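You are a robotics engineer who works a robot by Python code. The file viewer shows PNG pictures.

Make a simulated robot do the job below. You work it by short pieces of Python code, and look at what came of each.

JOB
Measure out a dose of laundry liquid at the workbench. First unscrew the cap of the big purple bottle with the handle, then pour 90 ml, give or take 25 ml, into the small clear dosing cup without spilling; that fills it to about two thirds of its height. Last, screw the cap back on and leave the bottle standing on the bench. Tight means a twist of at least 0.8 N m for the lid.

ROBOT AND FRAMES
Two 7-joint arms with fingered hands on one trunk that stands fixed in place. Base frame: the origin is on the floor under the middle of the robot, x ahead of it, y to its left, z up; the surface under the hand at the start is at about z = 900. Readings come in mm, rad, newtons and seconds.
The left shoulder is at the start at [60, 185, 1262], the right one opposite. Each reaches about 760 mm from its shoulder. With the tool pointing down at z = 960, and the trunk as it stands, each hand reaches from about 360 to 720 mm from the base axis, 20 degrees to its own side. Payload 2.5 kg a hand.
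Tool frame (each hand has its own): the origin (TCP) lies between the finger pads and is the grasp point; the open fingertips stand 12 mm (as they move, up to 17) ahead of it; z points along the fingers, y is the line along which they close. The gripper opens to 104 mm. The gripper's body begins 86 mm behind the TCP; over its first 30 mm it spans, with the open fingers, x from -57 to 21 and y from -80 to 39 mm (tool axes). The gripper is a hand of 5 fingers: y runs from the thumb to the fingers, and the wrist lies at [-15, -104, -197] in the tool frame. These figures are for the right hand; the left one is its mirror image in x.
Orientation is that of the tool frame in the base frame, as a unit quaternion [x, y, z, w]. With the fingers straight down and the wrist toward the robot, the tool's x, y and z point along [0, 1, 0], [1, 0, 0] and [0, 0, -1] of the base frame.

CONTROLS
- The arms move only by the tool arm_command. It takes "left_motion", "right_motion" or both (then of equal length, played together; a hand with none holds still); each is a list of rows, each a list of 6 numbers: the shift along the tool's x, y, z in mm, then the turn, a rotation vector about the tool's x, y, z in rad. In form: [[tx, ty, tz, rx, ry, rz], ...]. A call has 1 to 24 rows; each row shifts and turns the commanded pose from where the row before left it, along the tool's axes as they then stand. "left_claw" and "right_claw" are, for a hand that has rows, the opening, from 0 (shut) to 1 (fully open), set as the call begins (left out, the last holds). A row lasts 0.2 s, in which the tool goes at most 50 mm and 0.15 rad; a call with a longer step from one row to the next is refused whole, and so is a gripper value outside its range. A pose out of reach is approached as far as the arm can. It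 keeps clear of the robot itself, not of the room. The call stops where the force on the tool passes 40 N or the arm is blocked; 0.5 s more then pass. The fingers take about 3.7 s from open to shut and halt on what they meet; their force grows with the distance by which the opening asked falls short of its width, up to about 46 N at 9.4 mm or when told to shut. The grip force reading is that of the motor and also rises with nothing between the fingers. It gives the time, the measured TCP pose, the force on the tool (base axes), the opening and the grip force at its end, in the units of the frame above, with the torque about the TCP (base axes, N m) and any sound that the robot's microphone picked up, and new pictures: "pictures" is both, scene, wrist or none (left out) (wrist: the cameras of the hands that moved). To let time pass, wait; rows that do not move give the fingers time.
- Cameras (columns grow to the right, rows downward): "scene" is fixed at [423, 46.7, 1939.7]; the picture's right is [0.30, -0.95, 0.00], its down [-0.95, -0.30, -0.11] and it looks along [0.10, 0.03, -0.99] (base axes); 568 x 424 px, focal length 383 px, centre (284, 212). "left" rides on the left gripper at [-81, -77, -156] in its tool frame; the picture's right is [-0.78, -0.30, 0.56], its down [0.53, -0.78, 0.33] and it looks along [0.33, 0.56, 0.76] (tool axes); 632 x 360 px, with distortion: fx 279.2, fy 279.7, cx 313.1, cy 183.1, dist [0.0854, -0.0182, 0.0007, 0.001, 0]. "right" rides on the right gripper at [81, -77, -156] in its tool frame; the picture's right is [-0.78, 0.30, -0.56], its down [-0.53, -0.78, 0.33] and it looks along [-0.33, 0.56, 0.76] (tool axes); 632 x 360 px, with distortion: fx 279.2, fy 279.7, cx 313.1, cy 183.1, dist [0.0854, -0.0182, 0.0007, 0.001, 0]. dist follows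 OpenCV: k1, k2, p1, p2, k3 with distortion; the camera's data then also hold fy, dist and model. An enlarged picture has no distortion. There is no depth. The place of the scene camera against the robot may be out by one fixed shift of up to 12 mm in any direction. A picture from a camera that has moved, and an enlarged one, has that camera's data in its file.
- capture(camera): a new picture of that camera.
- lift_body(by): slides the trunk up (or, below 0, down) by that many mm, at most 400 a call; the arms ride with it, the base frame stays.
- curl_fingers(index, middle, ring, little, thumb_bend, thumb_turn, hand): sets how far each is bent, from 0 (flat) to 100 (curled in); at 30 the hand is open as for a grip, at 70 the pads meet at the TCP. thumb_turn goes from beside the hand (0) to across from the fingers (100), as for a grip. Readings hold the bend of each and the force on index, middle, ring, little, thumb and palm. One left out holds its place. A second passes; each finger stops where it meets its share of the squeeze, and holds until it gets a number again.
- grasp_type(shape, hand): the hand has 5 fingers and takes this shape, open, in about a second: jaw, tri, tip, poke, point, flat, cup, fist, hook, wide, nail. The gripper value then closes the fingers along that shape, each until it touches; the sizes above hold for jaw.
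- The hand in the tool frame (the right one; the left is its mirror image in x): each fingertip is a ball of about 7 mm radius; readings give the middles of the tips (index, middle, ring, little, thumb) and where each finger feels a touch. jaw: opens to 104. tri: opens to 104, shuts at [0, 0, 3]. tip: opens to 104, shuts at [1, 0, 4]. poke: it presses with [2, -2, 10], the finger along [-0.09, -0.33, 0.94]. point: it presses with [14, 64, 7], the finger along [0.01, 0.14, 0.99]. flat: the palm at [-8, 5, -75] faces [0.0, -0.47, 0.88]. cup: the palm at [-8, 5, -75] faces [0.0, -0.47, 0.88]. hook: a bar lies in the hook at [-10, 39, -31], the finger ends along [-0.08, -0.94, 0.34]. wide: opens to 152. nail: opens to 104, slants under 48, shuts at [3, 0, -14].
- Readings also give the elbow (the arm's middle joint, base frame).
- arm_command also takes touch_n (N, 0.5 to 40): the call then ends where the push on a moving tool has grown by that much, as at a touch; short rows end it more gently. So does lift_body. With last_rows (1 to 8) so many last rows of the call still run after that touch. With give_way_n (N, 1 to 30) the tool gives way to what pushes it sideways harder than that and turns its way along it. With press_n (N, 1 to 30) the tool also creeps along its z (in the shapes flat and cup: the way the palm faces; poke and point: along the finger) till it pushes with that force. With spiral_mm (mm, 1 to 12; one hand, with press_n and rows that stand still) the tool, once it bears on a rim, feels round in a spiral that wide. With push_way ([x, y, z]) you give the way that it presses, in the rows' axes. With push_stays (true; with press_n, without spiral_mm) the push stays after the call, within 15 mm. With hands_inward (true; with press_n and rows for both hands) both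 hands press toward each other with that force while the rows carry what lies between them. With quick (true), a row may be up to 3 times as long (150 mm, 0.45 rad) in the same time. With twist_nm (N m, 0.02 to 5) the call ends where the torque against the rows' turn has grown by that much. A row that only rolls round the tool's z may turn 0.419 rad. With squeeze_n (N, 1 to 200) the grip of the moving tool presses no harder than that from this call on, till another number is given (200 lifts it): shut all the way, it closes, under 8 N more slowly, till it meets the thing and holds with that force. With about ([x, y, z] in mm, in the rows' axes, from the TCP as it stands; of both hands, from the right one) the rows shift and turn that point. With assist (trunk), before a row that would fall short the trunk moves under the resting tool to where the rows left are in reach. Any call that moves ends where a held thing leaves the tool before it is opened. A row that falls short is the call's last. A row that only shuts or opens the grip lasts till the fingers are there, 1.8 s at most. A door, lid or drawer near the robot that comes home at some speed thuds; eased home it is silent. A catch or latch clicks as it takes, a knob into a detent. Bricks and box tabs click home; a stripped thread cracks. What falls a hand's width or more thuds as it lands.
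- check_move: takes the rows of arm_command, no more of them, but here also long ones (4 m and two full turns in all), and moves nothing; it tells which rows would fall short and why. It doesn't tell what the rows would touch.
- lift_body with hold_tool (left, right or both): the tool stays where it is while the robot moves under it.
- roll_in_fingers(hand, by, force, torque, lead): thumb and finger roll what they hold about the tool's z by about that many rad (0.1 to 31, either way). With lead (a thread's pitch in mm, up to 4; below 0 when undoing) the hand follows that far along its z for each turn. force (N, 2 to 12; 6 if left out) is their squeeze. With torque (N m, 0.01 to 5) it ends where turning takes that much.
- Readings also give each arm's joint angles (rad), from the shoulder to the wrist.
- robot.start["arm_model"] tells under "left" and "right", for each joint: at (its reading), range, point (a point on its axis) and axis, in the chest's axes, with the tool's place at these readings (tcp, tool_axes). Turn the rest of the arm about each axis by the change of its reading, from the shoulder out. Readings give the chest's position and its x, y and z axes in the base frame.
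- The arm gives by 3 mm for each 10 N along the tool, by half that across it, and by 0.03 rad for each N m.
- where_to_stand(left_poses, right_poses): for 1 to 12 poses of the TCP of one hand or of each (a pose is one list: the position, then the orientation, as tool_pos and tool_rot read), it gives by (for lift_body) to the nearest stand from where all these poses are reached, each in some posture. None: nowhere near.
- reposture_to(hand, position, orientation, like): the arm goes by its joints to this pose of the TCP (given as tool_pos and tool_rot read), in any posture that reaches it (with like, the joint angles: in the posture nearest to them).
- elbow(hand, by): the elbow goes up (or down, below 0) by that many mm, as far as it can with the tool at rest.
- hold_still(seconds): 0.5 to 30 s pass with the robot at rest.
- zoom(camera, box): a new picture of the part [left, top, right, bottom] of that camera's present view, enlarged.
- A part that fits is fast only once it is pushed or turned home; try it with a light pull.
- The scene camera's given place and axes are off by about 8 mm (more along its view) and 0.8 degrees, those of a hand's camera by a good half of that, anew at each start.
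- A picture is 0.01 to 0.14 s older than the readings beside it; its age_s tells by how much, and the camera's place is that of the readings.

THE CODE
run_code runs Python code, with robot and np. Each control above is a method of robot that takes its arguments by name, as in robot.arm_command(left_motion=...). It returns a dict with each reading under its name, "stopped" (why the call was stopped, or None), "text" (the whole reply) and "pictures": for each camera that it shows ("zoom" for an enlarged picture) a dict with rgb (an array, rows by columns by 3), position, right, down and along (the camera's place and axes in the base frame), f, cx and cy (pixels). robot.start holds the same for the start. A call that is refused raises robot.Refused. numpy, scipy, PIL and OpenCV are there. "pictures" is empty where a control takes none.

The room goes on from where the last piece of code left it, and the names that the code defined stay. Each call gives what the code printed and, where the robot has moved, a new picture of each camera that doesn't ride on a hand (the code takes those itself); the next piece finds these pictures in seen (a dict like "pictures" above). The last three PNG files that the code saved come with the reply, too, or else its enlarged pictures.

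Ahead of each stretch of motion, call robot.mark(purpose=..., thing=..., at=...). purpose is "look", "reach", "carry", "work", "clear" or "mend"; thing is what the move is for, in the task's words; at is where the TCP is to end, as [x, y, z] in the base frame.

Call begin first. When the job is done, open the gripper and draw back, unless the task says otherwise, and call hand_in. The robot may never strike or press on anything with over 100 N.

Request:
begin()

```text
The code runs in /workdir/runs/start0.
clock: 0.0
left_tool_pos: [483.6, 226.6, 1368.2]
left_tool_rot: [0.707, 0.707, 0.0, 0.0]
left_force: [0.4, -0.2, 0.2]
left_moment: [0.01, -0.01, 0.0]
left_finger_gap: 103.6
left_grasp_force: 0.1
left_shape: jaw
left_bend: [30.0, 30.0, 30.0, 30.0, 30.0, 97.0]
left_finger forces: [0.0, 0.0, 0.0, 0.0, 0.0, 0.0]
left_fingertips: [[-6.1, 57.8, 3.0], [11.2, 59.9, 4.5], [27.8, 60.3, 0.1], [42.4, 56.7, -19.5], [-0.6, -58.2, 2.2]]
left_joint angles: [1.916, 0.649, -0.845, 1.316, 1.169, -2.011, 0.489]
left_elbow: [265.8, 336.1, 1350.3]
right_tool_pos: [488.7, -102.6, 1324.6]
right_tool_rot: [0.707, 0.707, 0.0, 0.0]
right_force: [-0.8, -0.5, 0.3]
right_moment: [0.0, 0.0, 0.0]
right_finger_gap: 103.7
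right_grasp_force: 0.0
right_shape: jaw
right_bend: [30.0, 30.0, 30.0, 30.0, 30.0, 97.0]
right_finger forces: [0.0, 0.1, 0.0, 0.1, 0.0, 0.1]
right_fingertips: [[6.0, 58.2, 3.0], [-10.7, 59.6, 3.7], [-28.3, 59.0, -0.1], [-43.0, 56.9, -19.2], [-0.4, -58.9, 1.4]]
right_joint angles: [1.944, 0.496, -1.108, 1.471, -1.854, 1.866, -2.264]
right_elbow: [284.3, -299.6, 1360.8]
trunk travel left (down, up): [-657.0, 283.0]
chest position: [-0.4, -0.0, 1261.6]
chest axes: [[1.0, 0.0, 0.0], [0.0, 1.0, 0.0], [0.0, 0.0, 1.0]]
at 0 s; pictures: scene
```

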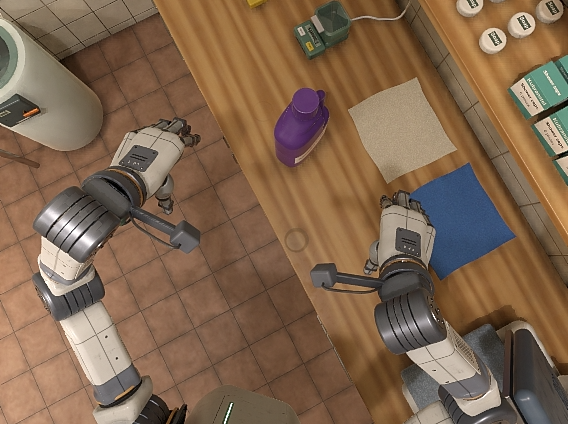

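```python
import numpy as np, json
from PIL import Image
s=robot.start
print(s.keys())
print(json.dumps(s['arm_model'],default=lambda o: np.array(o).tolist()))
p=s['pictures']['scene']
print({k:v for k,v in p.items() if k!='rgb'})
def save(p,name,scale=1):
    im=Image.fromarray(np.asarray(p['rgb']).astype(np.uint8))
    if scale!=1: im=im.resize((int(im.width*scale),int(im.height*scale)),Image.LANCZOS)
    im.save(name)
z1=robot.zoom(camera='scene',box=[250,70,370,180])
print(z1['text'])
zb=z1['pictures']['zoom']; save(zb,'zb.png'); print({k:v for k,v in zb.items() if k!='rgb'}, zb['rgb'].shape)
z2=robot.zoom(camera='scene',box=[256,210,336,270]); zc=z2['pictures']['zoom']; save(zc,'zc.png'); print({k:v for k,v in zc.items() if k!='rgb'}, zc['rgb'].shape)
save(p,'scene.png',2)
```

```text
dict_keys(['stopped', 'text', 'clock', 'left_tool_pos', 'left_tool_rot', 'left_force', 'left_moment', 'left_finger_gap', 'left_grasp_force', 'left_shape', 'left_bend', 'left_finger forces', 'left_fingertips', 'left_joint angles', 'left_elbow', 'right_tool_pos', 'right_tool_rot', 'right_force', 'right_moment', 'right_finger_gap', 'right_grasp_force', 'right_shape', 'right_bend', 'right_finger forces', 'right_fingertips', 'right_joint angles', 'right_elbow', 'trunk travel left (down, up)', 'chest position', 'chest axes', 'pictures', 'arm_model'])
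{"left": {"at": [1.91707, 0.64961, -0.84526, 1.31668, 1.16989, -2.0101, 0.48834], "range": [[-1.15192, 2.96706], [-0.40143, 2.56563], [-2.56563, 2.56563], [0.03491, 2.51327], [-2.86234, 2.86234], [-2.00713, 2.00713], [-3.00197, 3.00197]], "point": [[60.0, 126.2, 0.0], [60.0, 185.0, 0.0], [120.7, 234.0, 21.9], [266.2, 336.4, 88.5], [311.5, 315.8, 158.1], [379.2, 240.7, 303.2], [412.3, 240.7, 259.3]], "axis": [[0.0, -1.0, 0.0], [-0.3393, 0.0, 0.9407], [-0.749, -0.6049, -0.2702], [0.6315, -0.5283, -0.5676], [-0.3824, 0.4246, -0.8207], [-0.3746, -0.8831, -0.2823], [-0.6018, 0.0, 0.7986]], "slides": [false, false, false, false, false, false, false], "tcp": [483.6, 225.7, 106.0], "tool_axes": [[-0.0001, 1.0, -0.0001], [1.0, 0.0001, 0.0], [0.0, -0.0001, -1.0]]}, "right": {"at": [1.94342, 0.4955, -1.10811, 1.47131, -1.85389, 1.86506, -2.26387], "range": [[-1.15192, 2.96706], [-0.40143, 2.56563], [-2.56563, 2.56563], [0.03491, 2.51327], [-2.86234, 2.86234], [-2.00713, 2.00713], [-3.00197, 3.00197]], "point": [[60.0, -126.2, 0.0], [60.0, -185.0, 0.0], [126.4, -223.5, 25.9], [285.9, -297.6, 97.9], [327.8, -247.4, 153.0], [383.4, -117.3, 259.1], [416.4, -117.3, 215.1]], "axis": [[0.0, -1.0, 0.0], [0.3641, 0.0, -0.9314], [0.8193, -0.4755, 0.3203], [-0.5235, -0.3927, 0.7561], [0.314, 0.7361, 0.5997], [-0.6143, 0.6391, -0.4628], [0.6017, 0.0, -0.7987]], "slides": [false, false, false, false, false, false, false], "tcp": [487.8, -102.3, 61.8], "tool_axes": [[0.0002, 1.0, 0.0001], [1.0, -0.0002, -0.0001], [-0.0001, 0.0001, -1.0]]}}
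{'position': array([ 423. ,   46.7, 1939.7]), 'right': array([ 0.301 , -0.9536,  0.    ]), 'down': array([-0.9481, -0.2993, -0.1069]), 'along': array([ 0.102 ,  0.0322, -0.9943]), 'f': 382.9, 'cx': 284.0, 'cy': 212.0, 'age_s': 0.05}
3.85 times; it has an f, cx and cy of its own
{'position': array([ 423. ,   46.7, 1939.7]), 'right': array([ 0.301 , -0.9536,  0.    ]), 'down': array([-0.9481, -0.2993, -0.1069]), 'along': array([ 0.102 ,  0.0322, -0.9943]), 'f': 1475.8, 'cx': 183.8, 'cy': 547.3, 'age_s': 0.05} (424, 568, 3)
{'position': array([ 423. ,   46.7, 1939.7]), 'right': array([ 0.301 , -0.9536,  0.    ]), 'down': array([-0.9481, -0.2993, -0.1069]), 'along': array([ 0.102 ,  0.0322, -0.9943]), 'f': 2705.7, 'cx': 199.2, 'cy': 14.1, 'age_s': 0.05} (424, 568, 3)
at 0 s; pictures: zb.png, zc.png, scene.png
```

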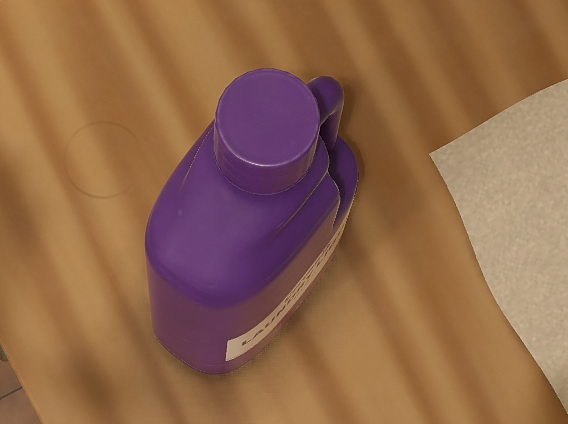

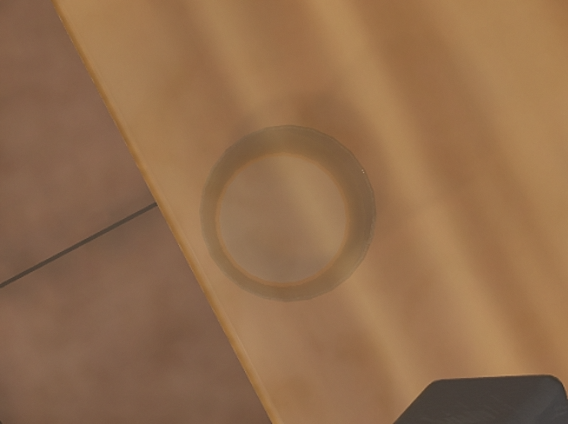

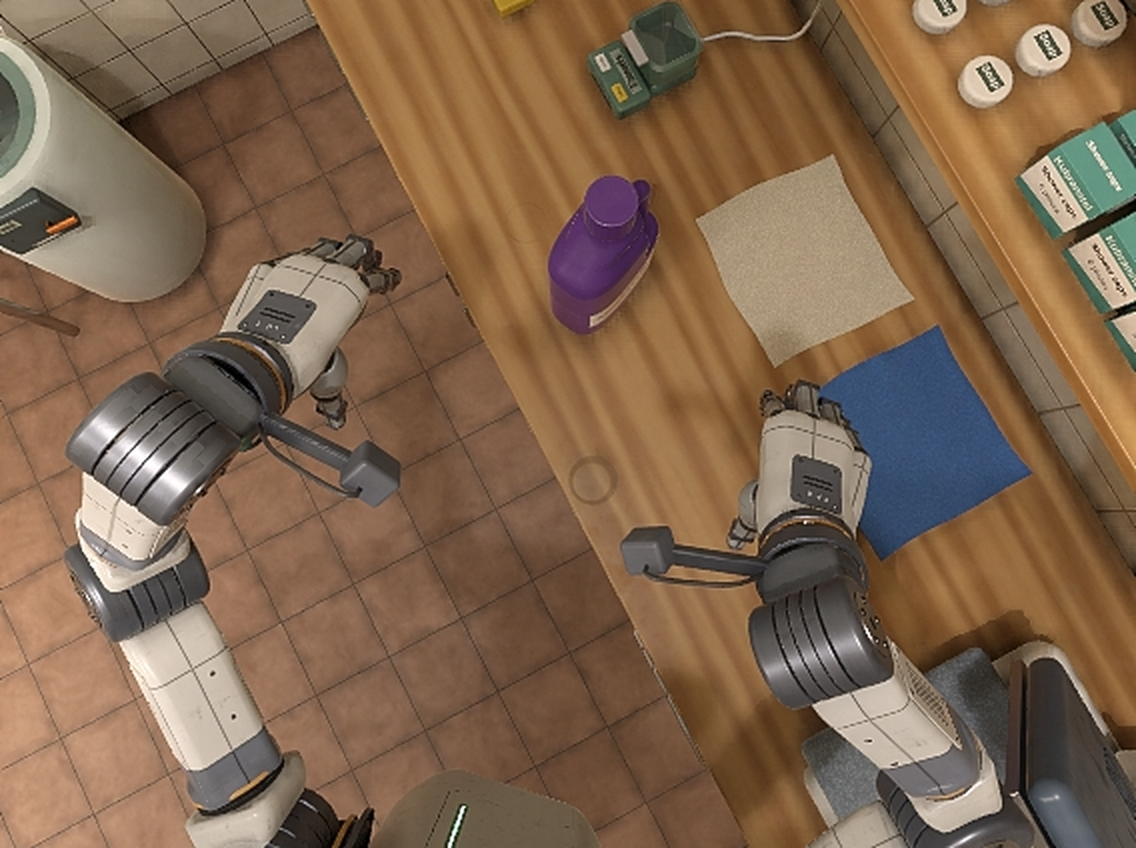

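```python
L0=robot.capture(camera='left')['pictures']['left']; R0=robot.capture(camera='right')['pictures']['right']
S0=p
for q in (L0,R0): print({k:v for k,v in q.items() if k!='rgb'})
save(L0,'L0.png',2); save(R0,'R0.png',2)
```

```text
{'position': array([ 405.8,  146.3, 1523.7]), 'right': array([-0.2949, -0.776 , -0.5575]), 'down': array([-0.7767,  0.5345, -0.3331]), 'along': array([ 0.5565,  0.3348, -0.7604]), 'f': 279.2, 'cx': 313.1, 'cy': 183.1, 'fy': 279.7, 'dist': array([ 0.0854, -0.0182,  0.0007,  0.001 ,  0.    ]), 'model': 'radial', 'age_s': 0.041}
{'position': array([ 411.1,  -21. , 1479.7]), 'right': array([ 0.2982, -0.7758,  0.5561]), 'down': array([-0.7761, -0.5362, -0.3319]), 'along': array([ 0.5556, -0.3326, -0.762 ]), 'f': 279.2, 'cx': 313.1, 'cy': 183.1, 'fy': 279.7, 'dist': array([ 0.0854, -0.0182,  0.0007,  0.001 ,  0.    ]), 'model': 'radial', 'age_s': 0.016}
at 0 s; pictures: L0.png, R0.png
```

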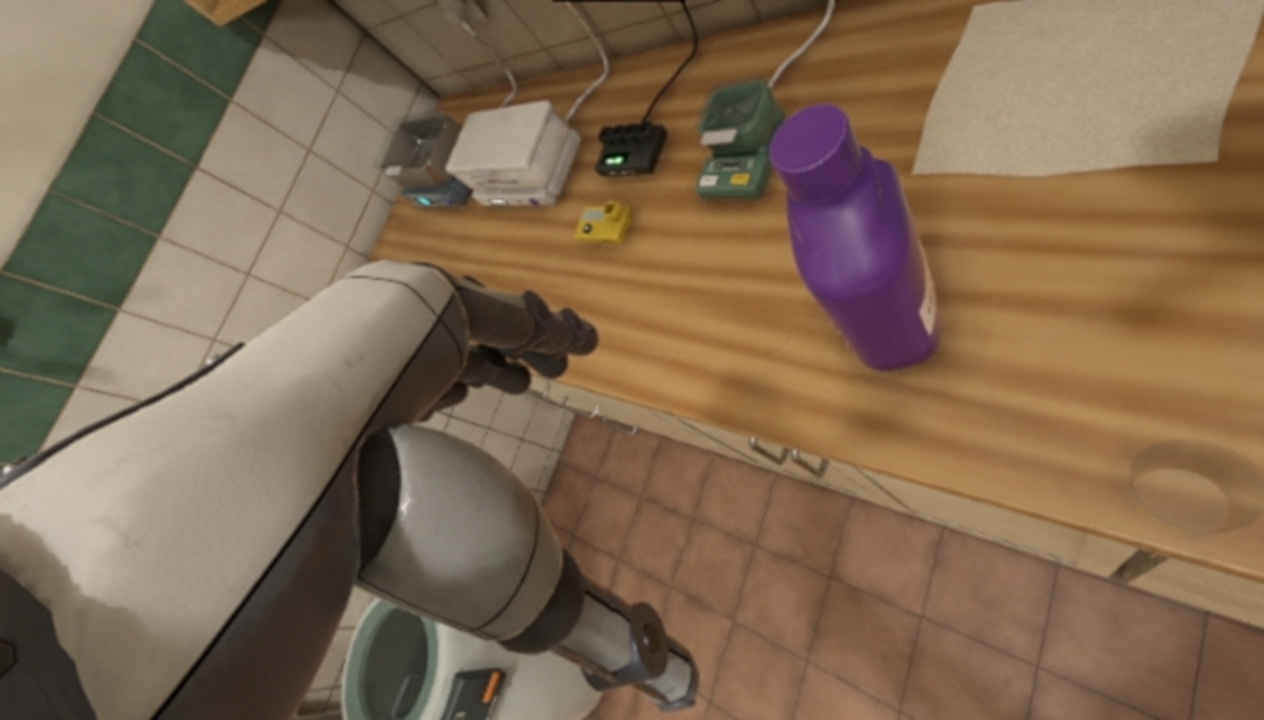

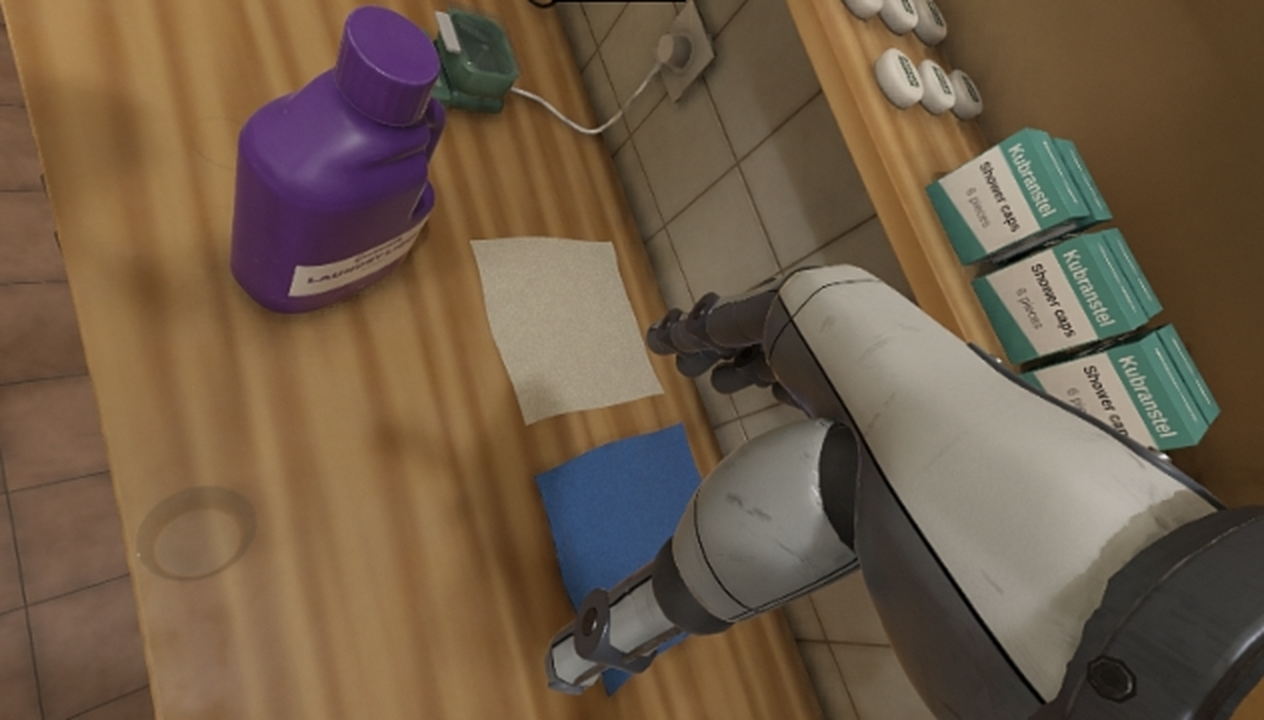

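```python
def zoom(cam,box,name,scale=2):
    q=robot.zoom(camera=cam,box=box)['pictures']['zoom']; save(q,name,scale); 
    print(name,q['rgb'].shape,{k:np.round(v,3) for k,v in q.items() if k in('f','cx','cy')}); return q
Lb=zoom('left',[360,40,500,195],'Lb.png')
Rb=zoom('right',[95,0,245,165],'Rb.png')
Sb=zoom('scene',[265,80,340,172],'Sb.png')
```

```text
Lb.png (357, 632, 3) {'f': np.float64(657.9), 'cx': np.float64(49.1), 'cy': np.float64(329.4)}
Rb.png (357, 632, 3) {'f': np.float64(626.2), 'cx': np.float64(625.0), 'cy': np.float64(396.7)}
Sb.png (424, 568, 3) {'f': np.float64(1764.6), 'cx': np.float64(198.7), 'cy': np.float64(608.3)}
at 0 s; pictures: Lb.png, Rb.png, Sb.png
```

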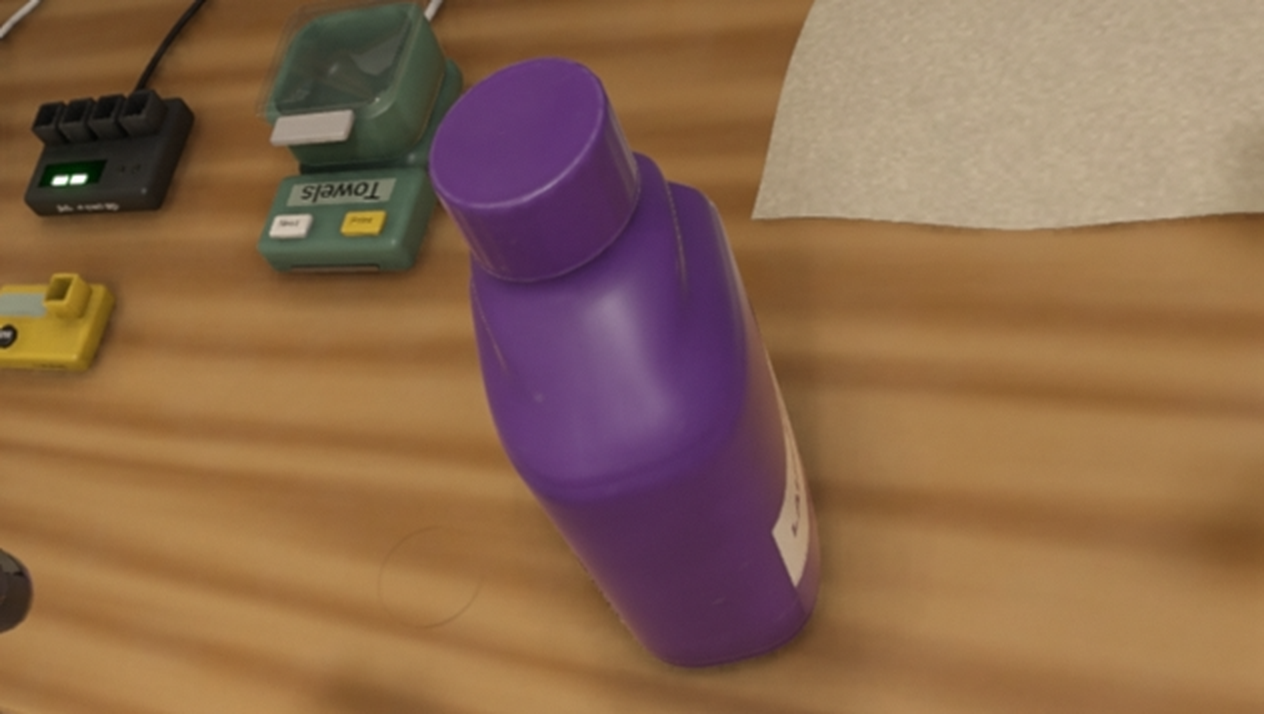

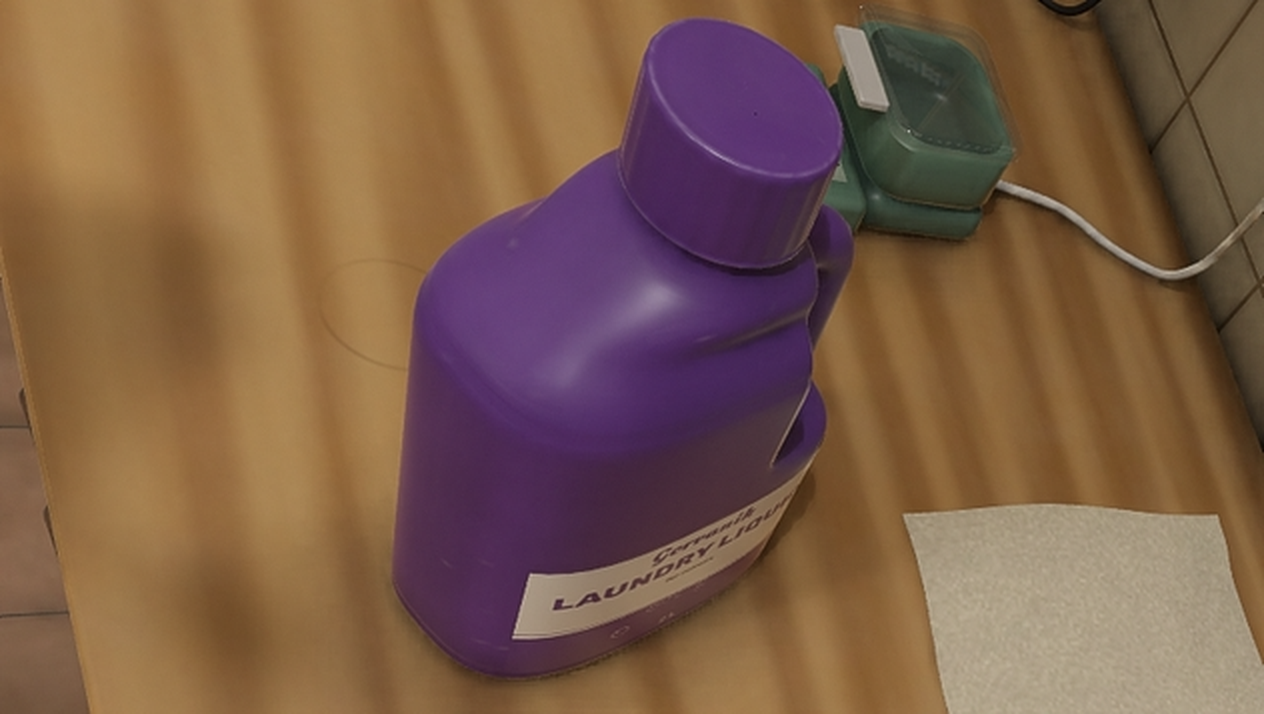

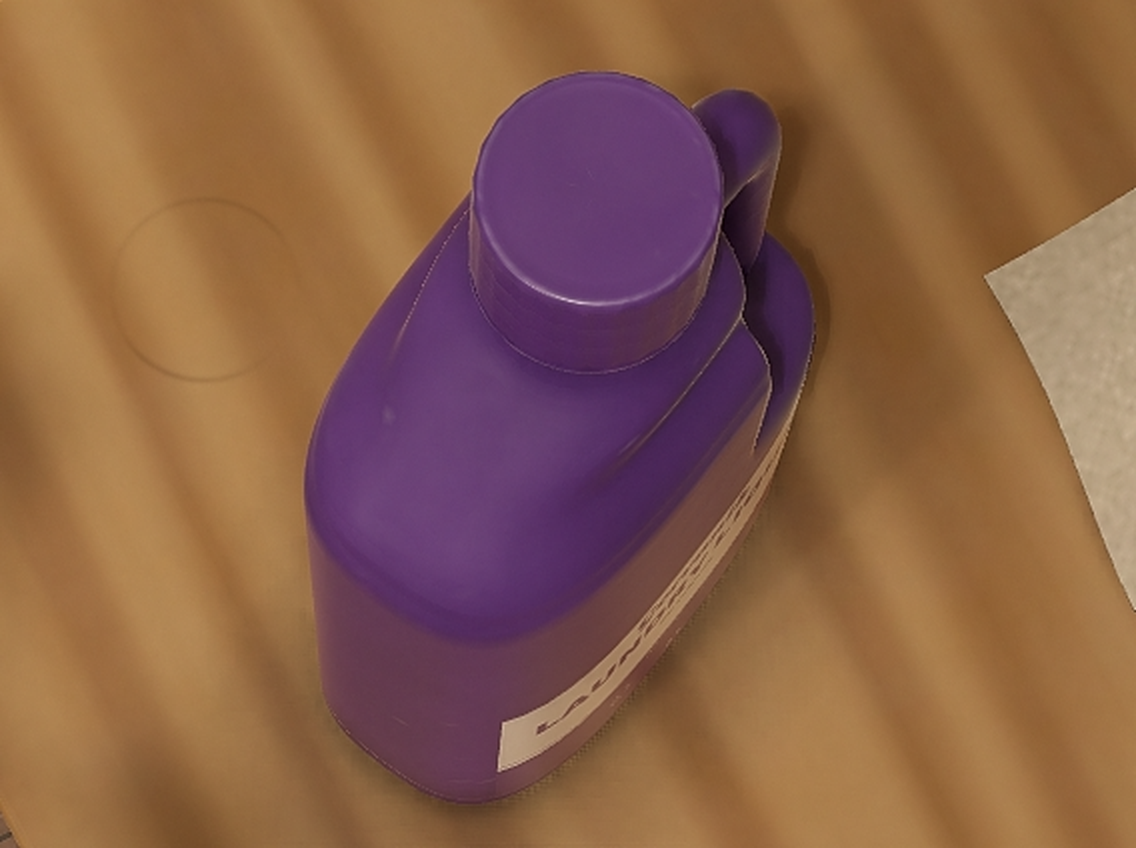

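```python
Lc=zoom('left',[540,200,632,285],'Lc.png')
Rc=zoom('right',[50,225,150,305],'Rc.png')
Sc=zoom('scene',[270,218,322,262],'Sc.png')
```

```text
Lc.png (357, 632, 3) {'f': np.float64(1233.9), 'cx': np.float64(-753.3), 'cy': np.float64(-68.6)}
Rc.png (357, 632, 3) {'f': np.float64(1284.2), 'cx': np.float64(1251.5), 'cy': np.float64(-181.7)}
Sc.png (424, 568, 3) {'f': np.float64(3689.5), 'cx': np.float64(168.4), 'cy': np.float64(-57.8)}
at 0 s; pictures: Lc.png, Rc.png, Sc.png
```

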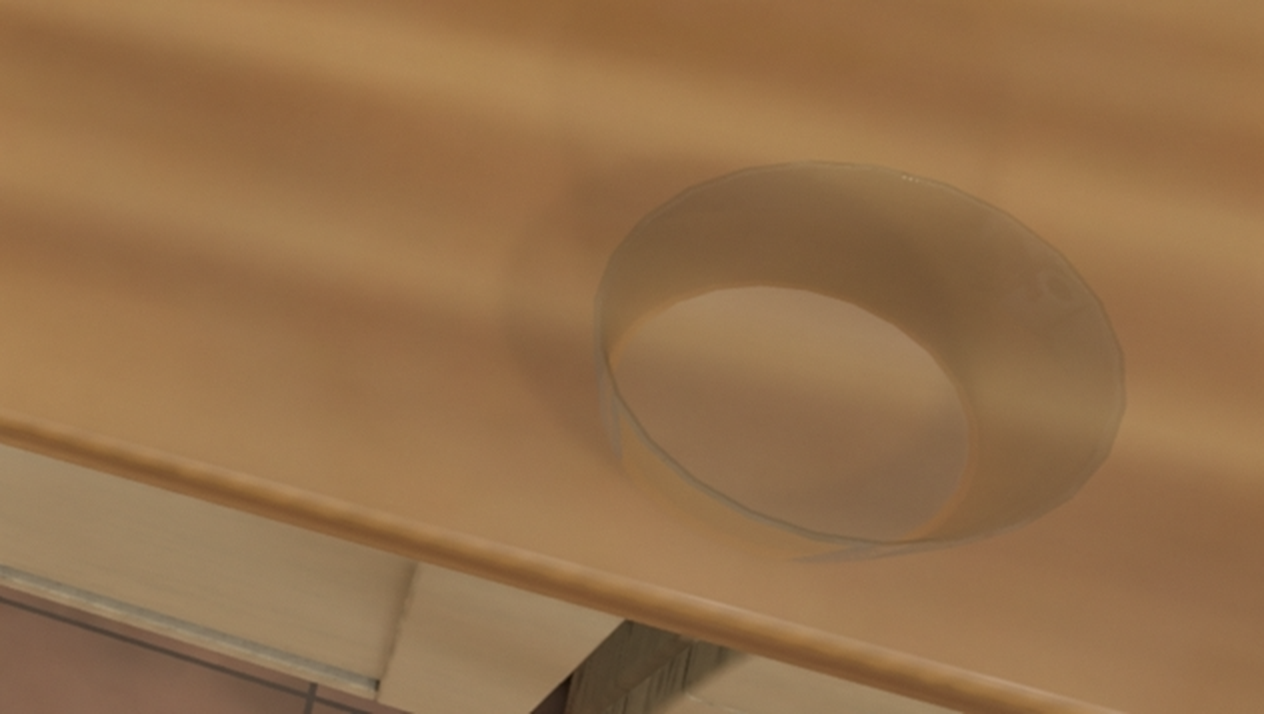

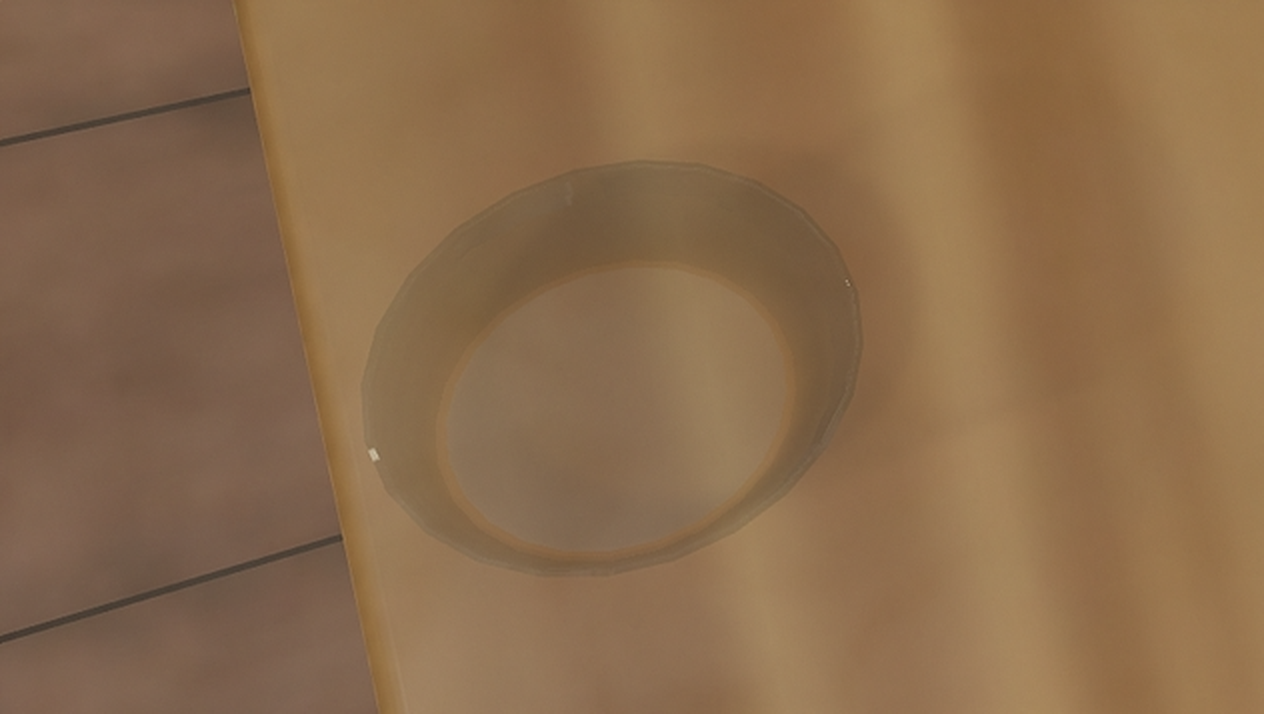

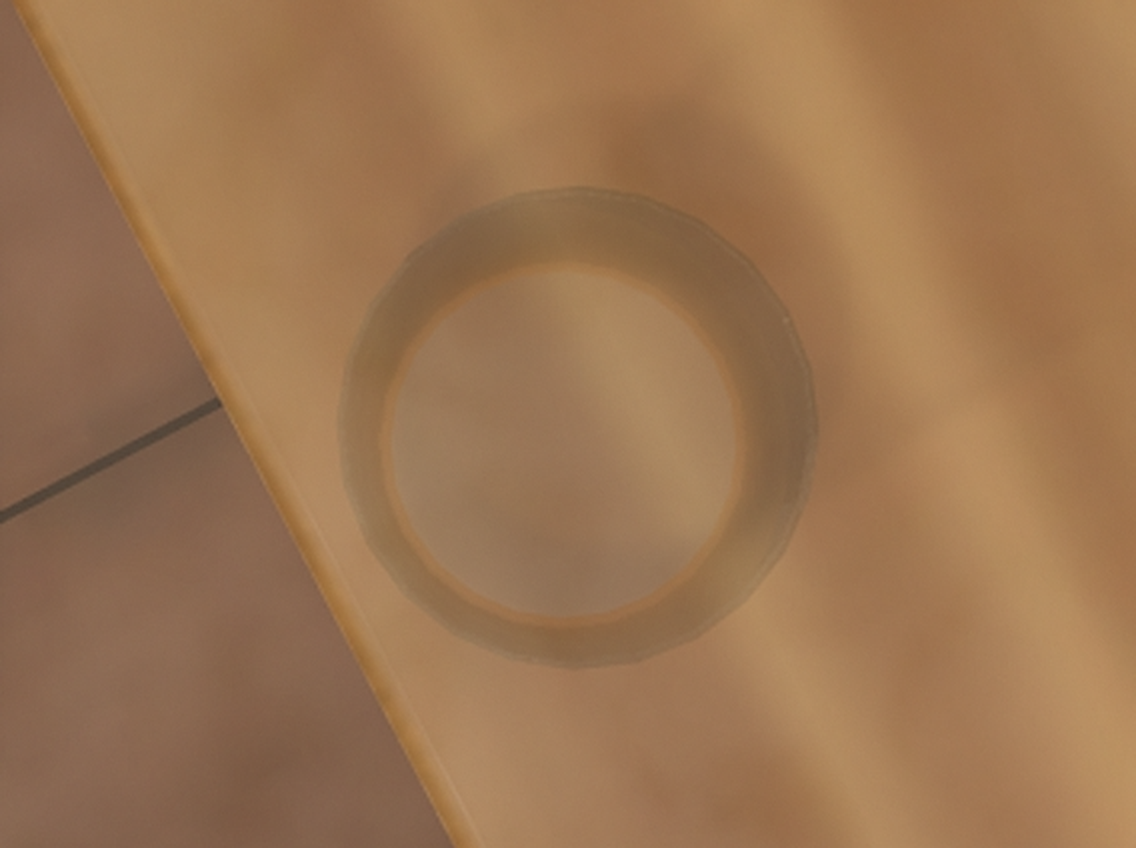

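```python
import cv2
from scipy.optimize import least_squares
from scipy.spatial.transform import Rotation as Rot
np.set_printoptions(precision=3,suppress=True,linewidth=170)
def camR(c): 
    M=np.array([c['right'],c['down'],c['along']],float).T
    U,_,Vt=np.linalg.svd(M); return U@Vt
def ray(c,u,v):
    if 'dist' in c and c['dist'] is not None and np.any(c['dist']):
        K=np.array([[c['f'],0,c['cx']],[0,c.get('fy',c['f']),c['cy']],[0,0,1]])
        x,y=cv2.undistortPoints(np.array([[[u,v]]],float),K,np.array(c['dist']))[0,0]
    else: x=(u-c['cx'])/c['f']; y=(v-c['cy'])/c.get('fy',c['f'])
    d=camR(c)@np.array([x,y,1.]); return np.array(c['position'],float),d/np.linalg.norm(d)
def proj(c,P):
    P=np.atleast_2d(np.array(P,float)); X=(P-np.array(c['position']))@camR(c)
    if 'dist' in c and c['dist'] is not None and np.any(c['dist']):
        K=np.array([[c['f'],0,c['cx']],[0,c.get('fy',c['f']),c['cy']],[0,0,1]])
        return cv2.projectPoints(X,np.zeros(3),np.zeros(3),K,np.array(c['dist']))[0][:,0]
    return np.stack([X[:,0]/X[:,2]*c['f']+c['cx'],X[:,1]/X[:,2]*c.get('fy',c['f'])+c['cy']],1)
def onz(c,u,v,z):
    o,d=ray(c,u,v); return o+d*(z-o[2])/d[2]
def tri(obs):
    A=np.zeros((3,3));b=np.zeros(3);rs=[ray(c,u,v) for c,u,v in obs]
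    for o,d in rs:
        M=np.eye(3)-np.outer(d,d);A+=M;b+=M@o
    P=np.linalg.solve(A,b); return P,[round(float(np.linalg.norm(np.cross(P-o,d))),1) for o,d in rs]
print(Lb.keys())
h=lambda c,u,v:(c,u/2,v/2)
print('cloth corner',tri([h(Lb,752,217),h(Rb,904,514),h(Sb,985,276)]))
print('ring ctr',tri([h(Lb,431,576),h(Rb,392,314),h(Sb,205,289)]))
print('label TL',tri([h(Lb,772,530),h(Rb,529,574),h(Sb,501,722)]))
print('label BL',tri([h(Lb,796,586),h(Rb,513,638),h(Sb,498,771)]))
print('spot',tri([h(Lb,539,398),h(Rb,513,244),h(Sb,388,415)]))
def circ(c,r,n=90):
    t=np.linspace(0,2*np.pi,n,endpoint=False); return np.stack([c[0]+r*np.cos(t),c[1]+r*np.sin(t),np.full(n,c[2])],1)
def fitcirc(obs,x0,zfix=None):
    def res(x):
        z=x[2] if zfix is None else zfix
        out=[]
        for c,pts in obs:
            for u,v in pts:
                P=onz(c,u/2,v/2,z); out.append(np.hypot(P[0]-x[0],P[1]-x[1])-x[3])
        return out
    r=least_squares(res,x0); return r.x,np.std(r.fun)
capS=[(596,71),(472,190),(723,190),(596,305),(510,103),(685,103)]
capL=[(550,58),(431,160),(495,208),(608,100),(575,165),(465,95)]
capR=[(695,18),(648,55),(790,178),(842,125),(700,145),(785,52)]
print('captop',fitcirc([(Sb,capS),(Lb,capL),(Rb,capR)],[720,100,1150,28]))
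for o in [(Sb,capS),(Lb,capL),(Rb,capR)]:
    print([fitcirc([o],[720,100,z,28],z)[0] for z in (1140,1160)])
rimS=[(578,186),(338,425),(819,425),(578,668),(408,257),(748,257)]
rimL=[(820,160),(594,320),(1126,380),(900,544),(700,490),(1040,235),(685,188),(1080,495)]
rimR=[(645,160),(361,410),(862,330),(580,577),(455,220),(800,205),(780,490),(430,532)]
print('rim',fitcirc([(Sc,rimS),(Lc,rimL),(Rc,rimR)],[460,30,950,32]))
for o in [(Sc,rimS),(Lc,rimL),(Rc,rimR)]:
    print([fitcirc([o],[460,30,z,28],z)[0] for z in (940,960)])
baseS=[(562,263),(380,445),(746,445),(562,628)]
baseL=[(770,282),(980,435),(825,561),(608,380),(900,320)]
baseR=[(640,261),(436,430),(799,380),(590,560)]
print('base',fitcirc([(Sc,baseS),(Lc,baseL),(Rc,baseR)],[460,30,900,26]))
for o in [(Sc,baseS),(Lc,baseL),(Rc,baseR)]:
    print([fitcirc([o],[460,30,z,28],z)[0] for z in (900,)])
```

```text
dict_keys(['position', 'right', 'down', 'along', 'f', 'cx', 'cy', 'age_s', 'rgb'])
cloth corner (array([866.138, -12.168, 886.517]), [1.2, 7.9, 7.9])
ring ctr (array([794.913, 222.981, 875.622]), [1.4, 4.1, 4.4])
label TL (array([664.571,  85.821, 977.6  ]), [1.6, 5.1, 6.6])
label BL (array([664.903,  85.57 , 917.131]), [1.4, 4.8, 6.0])
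spot (array([ 702.607,  131.026, 1094.365]), [1.0, 6.0, 6.4])
captop (array([ 740.572,   91.623, 1173.919,   28.47 ]), np.float64(4.449480931315607))
[array([ 751.468,  100.97 , 1142.637,   29.107]), array([ 743.253,   99.613, 1162.674,   28.379])]
[array([ 775.257,   86.555, 1140.   ,   31.542]), array([ 756.   ,   89.669, 1160.   ,   29.898])]
[array([ 778.78 ,   95.918, 1141.318,   31.312]), array([ 757.133,   89.034, 1140.474,   29.468])]
rim (array([461.47 ,  18.582, 936.896,  34.128]), np.float64(3.43856848567447))
[array([465.103,  25.72 , 940.   ,  32.502]), array([464.261,  26.14 , 964.131,  31.852])]
[array([458.329,  17.235, 939.988,  33.719]), array([ 456.529,   21.657, 2025.263,   32.564])]
[array([ 461.792,   15.277, 1987.442,   33.58 ]), array([459.914,  13.933, 972.466,  32.336])]
base (array([461.299,  18.971, 866.772,  27.297]), np.float64(3.6478726475516603))
[array([ 463.621,   26.18 , -112.516,   25.658])]
[array([455.309,  23.611, 896.478,  25.749])]
[array([458.871,  12.89 , 900.   ,  25.822])]
at 0 s; pictures: none, as the robot has not moved
```

```python
Lk=zoom('left',[330,0,632,170],'Lk.png')
Rk=zoom('right',[190,100,400,350],'Rk.png')
Sk=zoom('scene',[280,0,530,290],'Sk.png')
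```

```text
Lk.png (357, 632, 3) {'f': np.float64(605.1), 'cx': np.float64(-22.9), 'cy': np.float64(384.1)}
Rk.png (357, 632, 3) {'f': np.float64(408.2), 'cx': np.float64(341.7), 'cy': np.float64(120.4)}
Sk.png (424, 568, 3) {'f': np.float64(559.8), 'cx': np.float64(152.8), 'cy': np.float64(310.0)}
at 0 s; pictures: Lk.png, Rk.png, Sk.png
```

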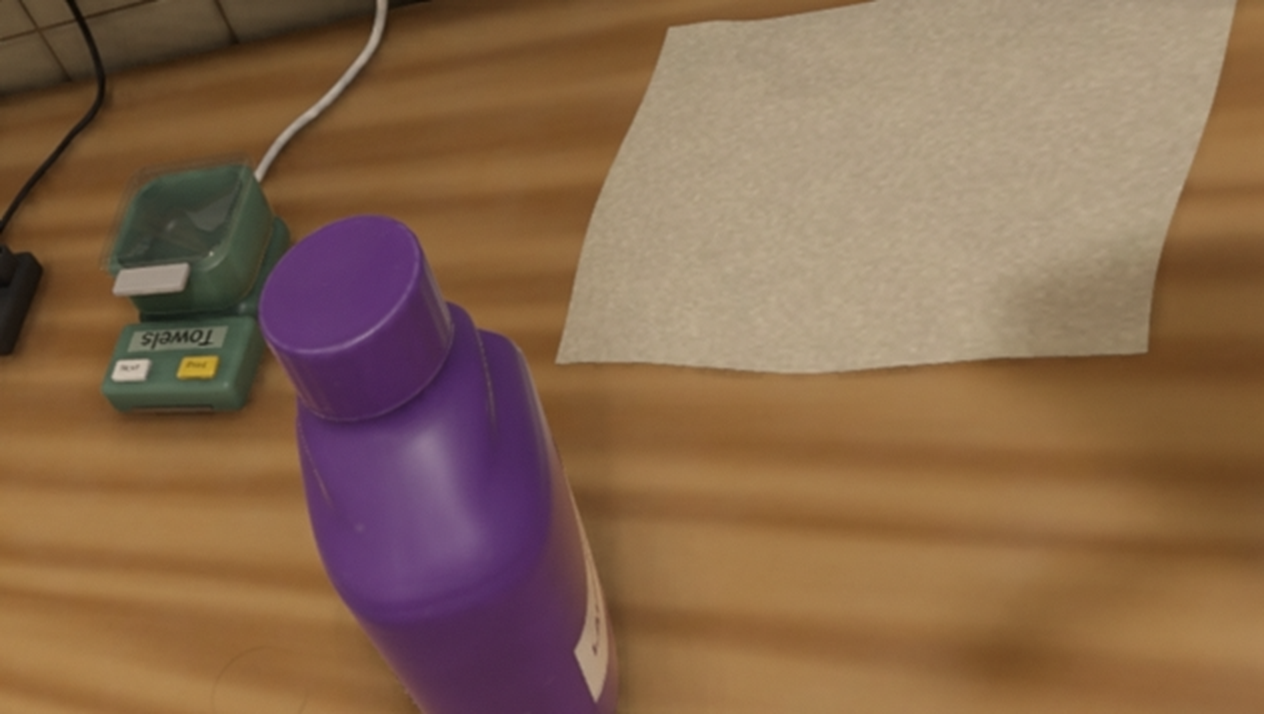

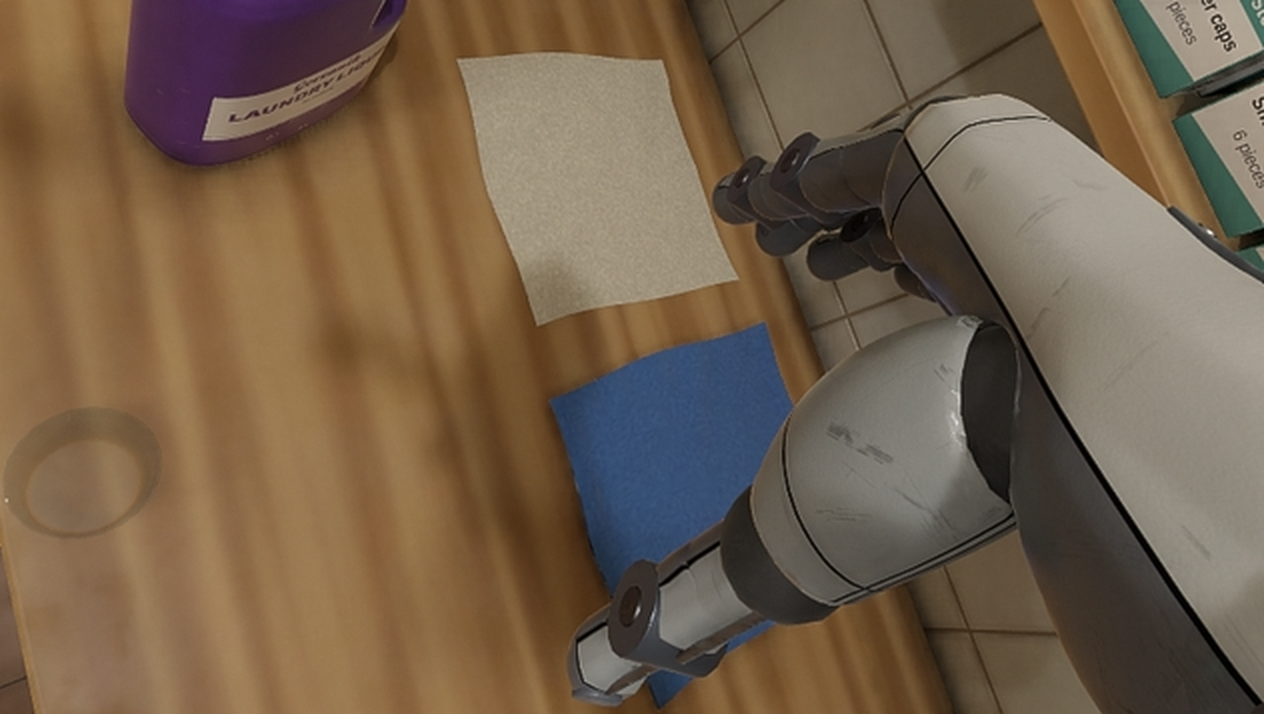

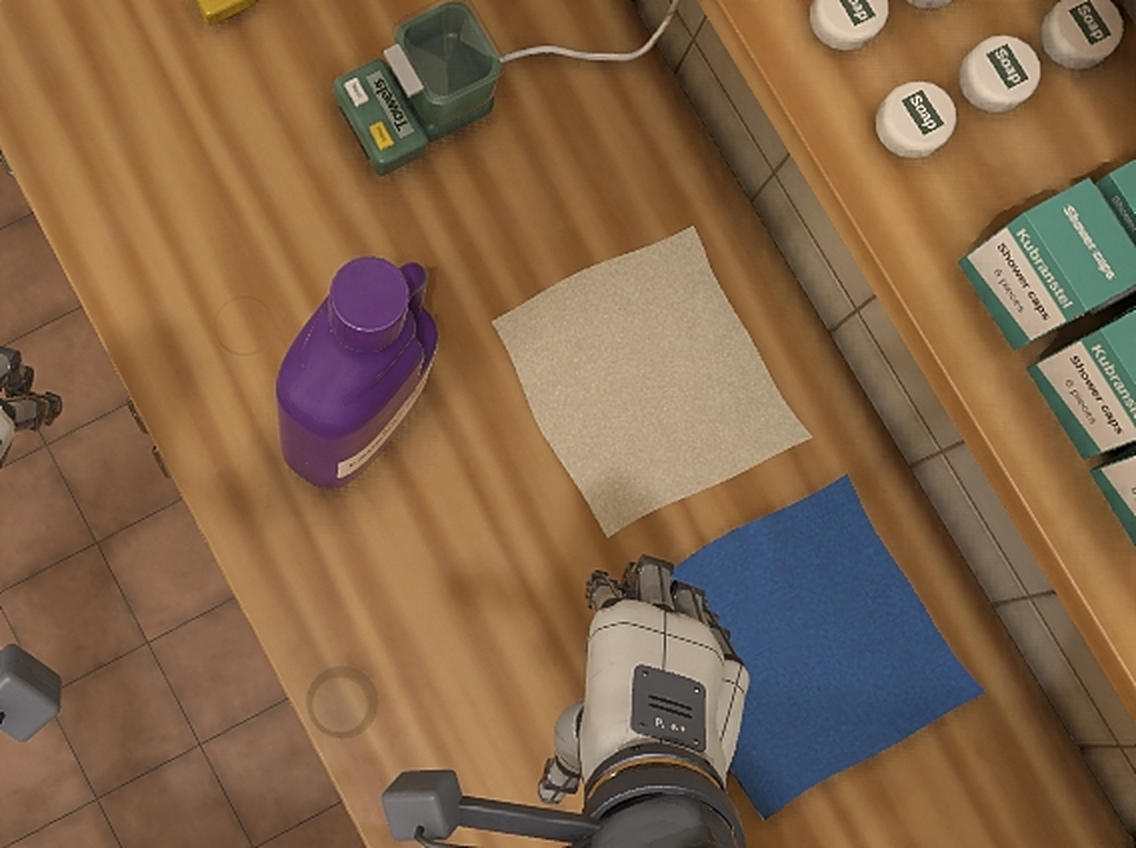

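```python
Lf=zoom('left',[330,200,632,360],'Lf.png')
Rf=zoom('right',[0,100,200,360],'Rf.png')
Sf=zoom('scene',[130,100,430,380],'Sf.png')
```

```text
Lf.png (357, 632, 3) {'f': np.float64(630.3), 'cx': np.float64(-36.9), 'cy': np.float64(-32.2)}
Rf.png (357, 632, 3) {'f': np.float64(397.2), 'cx': np.float64(445.8), 'cy': np.float64(115.8)}
Sf.png (424, 568, 3) {'f': np.float64(579.8), 'cx': np.float64(290.1), 'cy': np.float64(169.6)}
at 0 s; pictures: Lf.png, Rf.png, Sf.png
```

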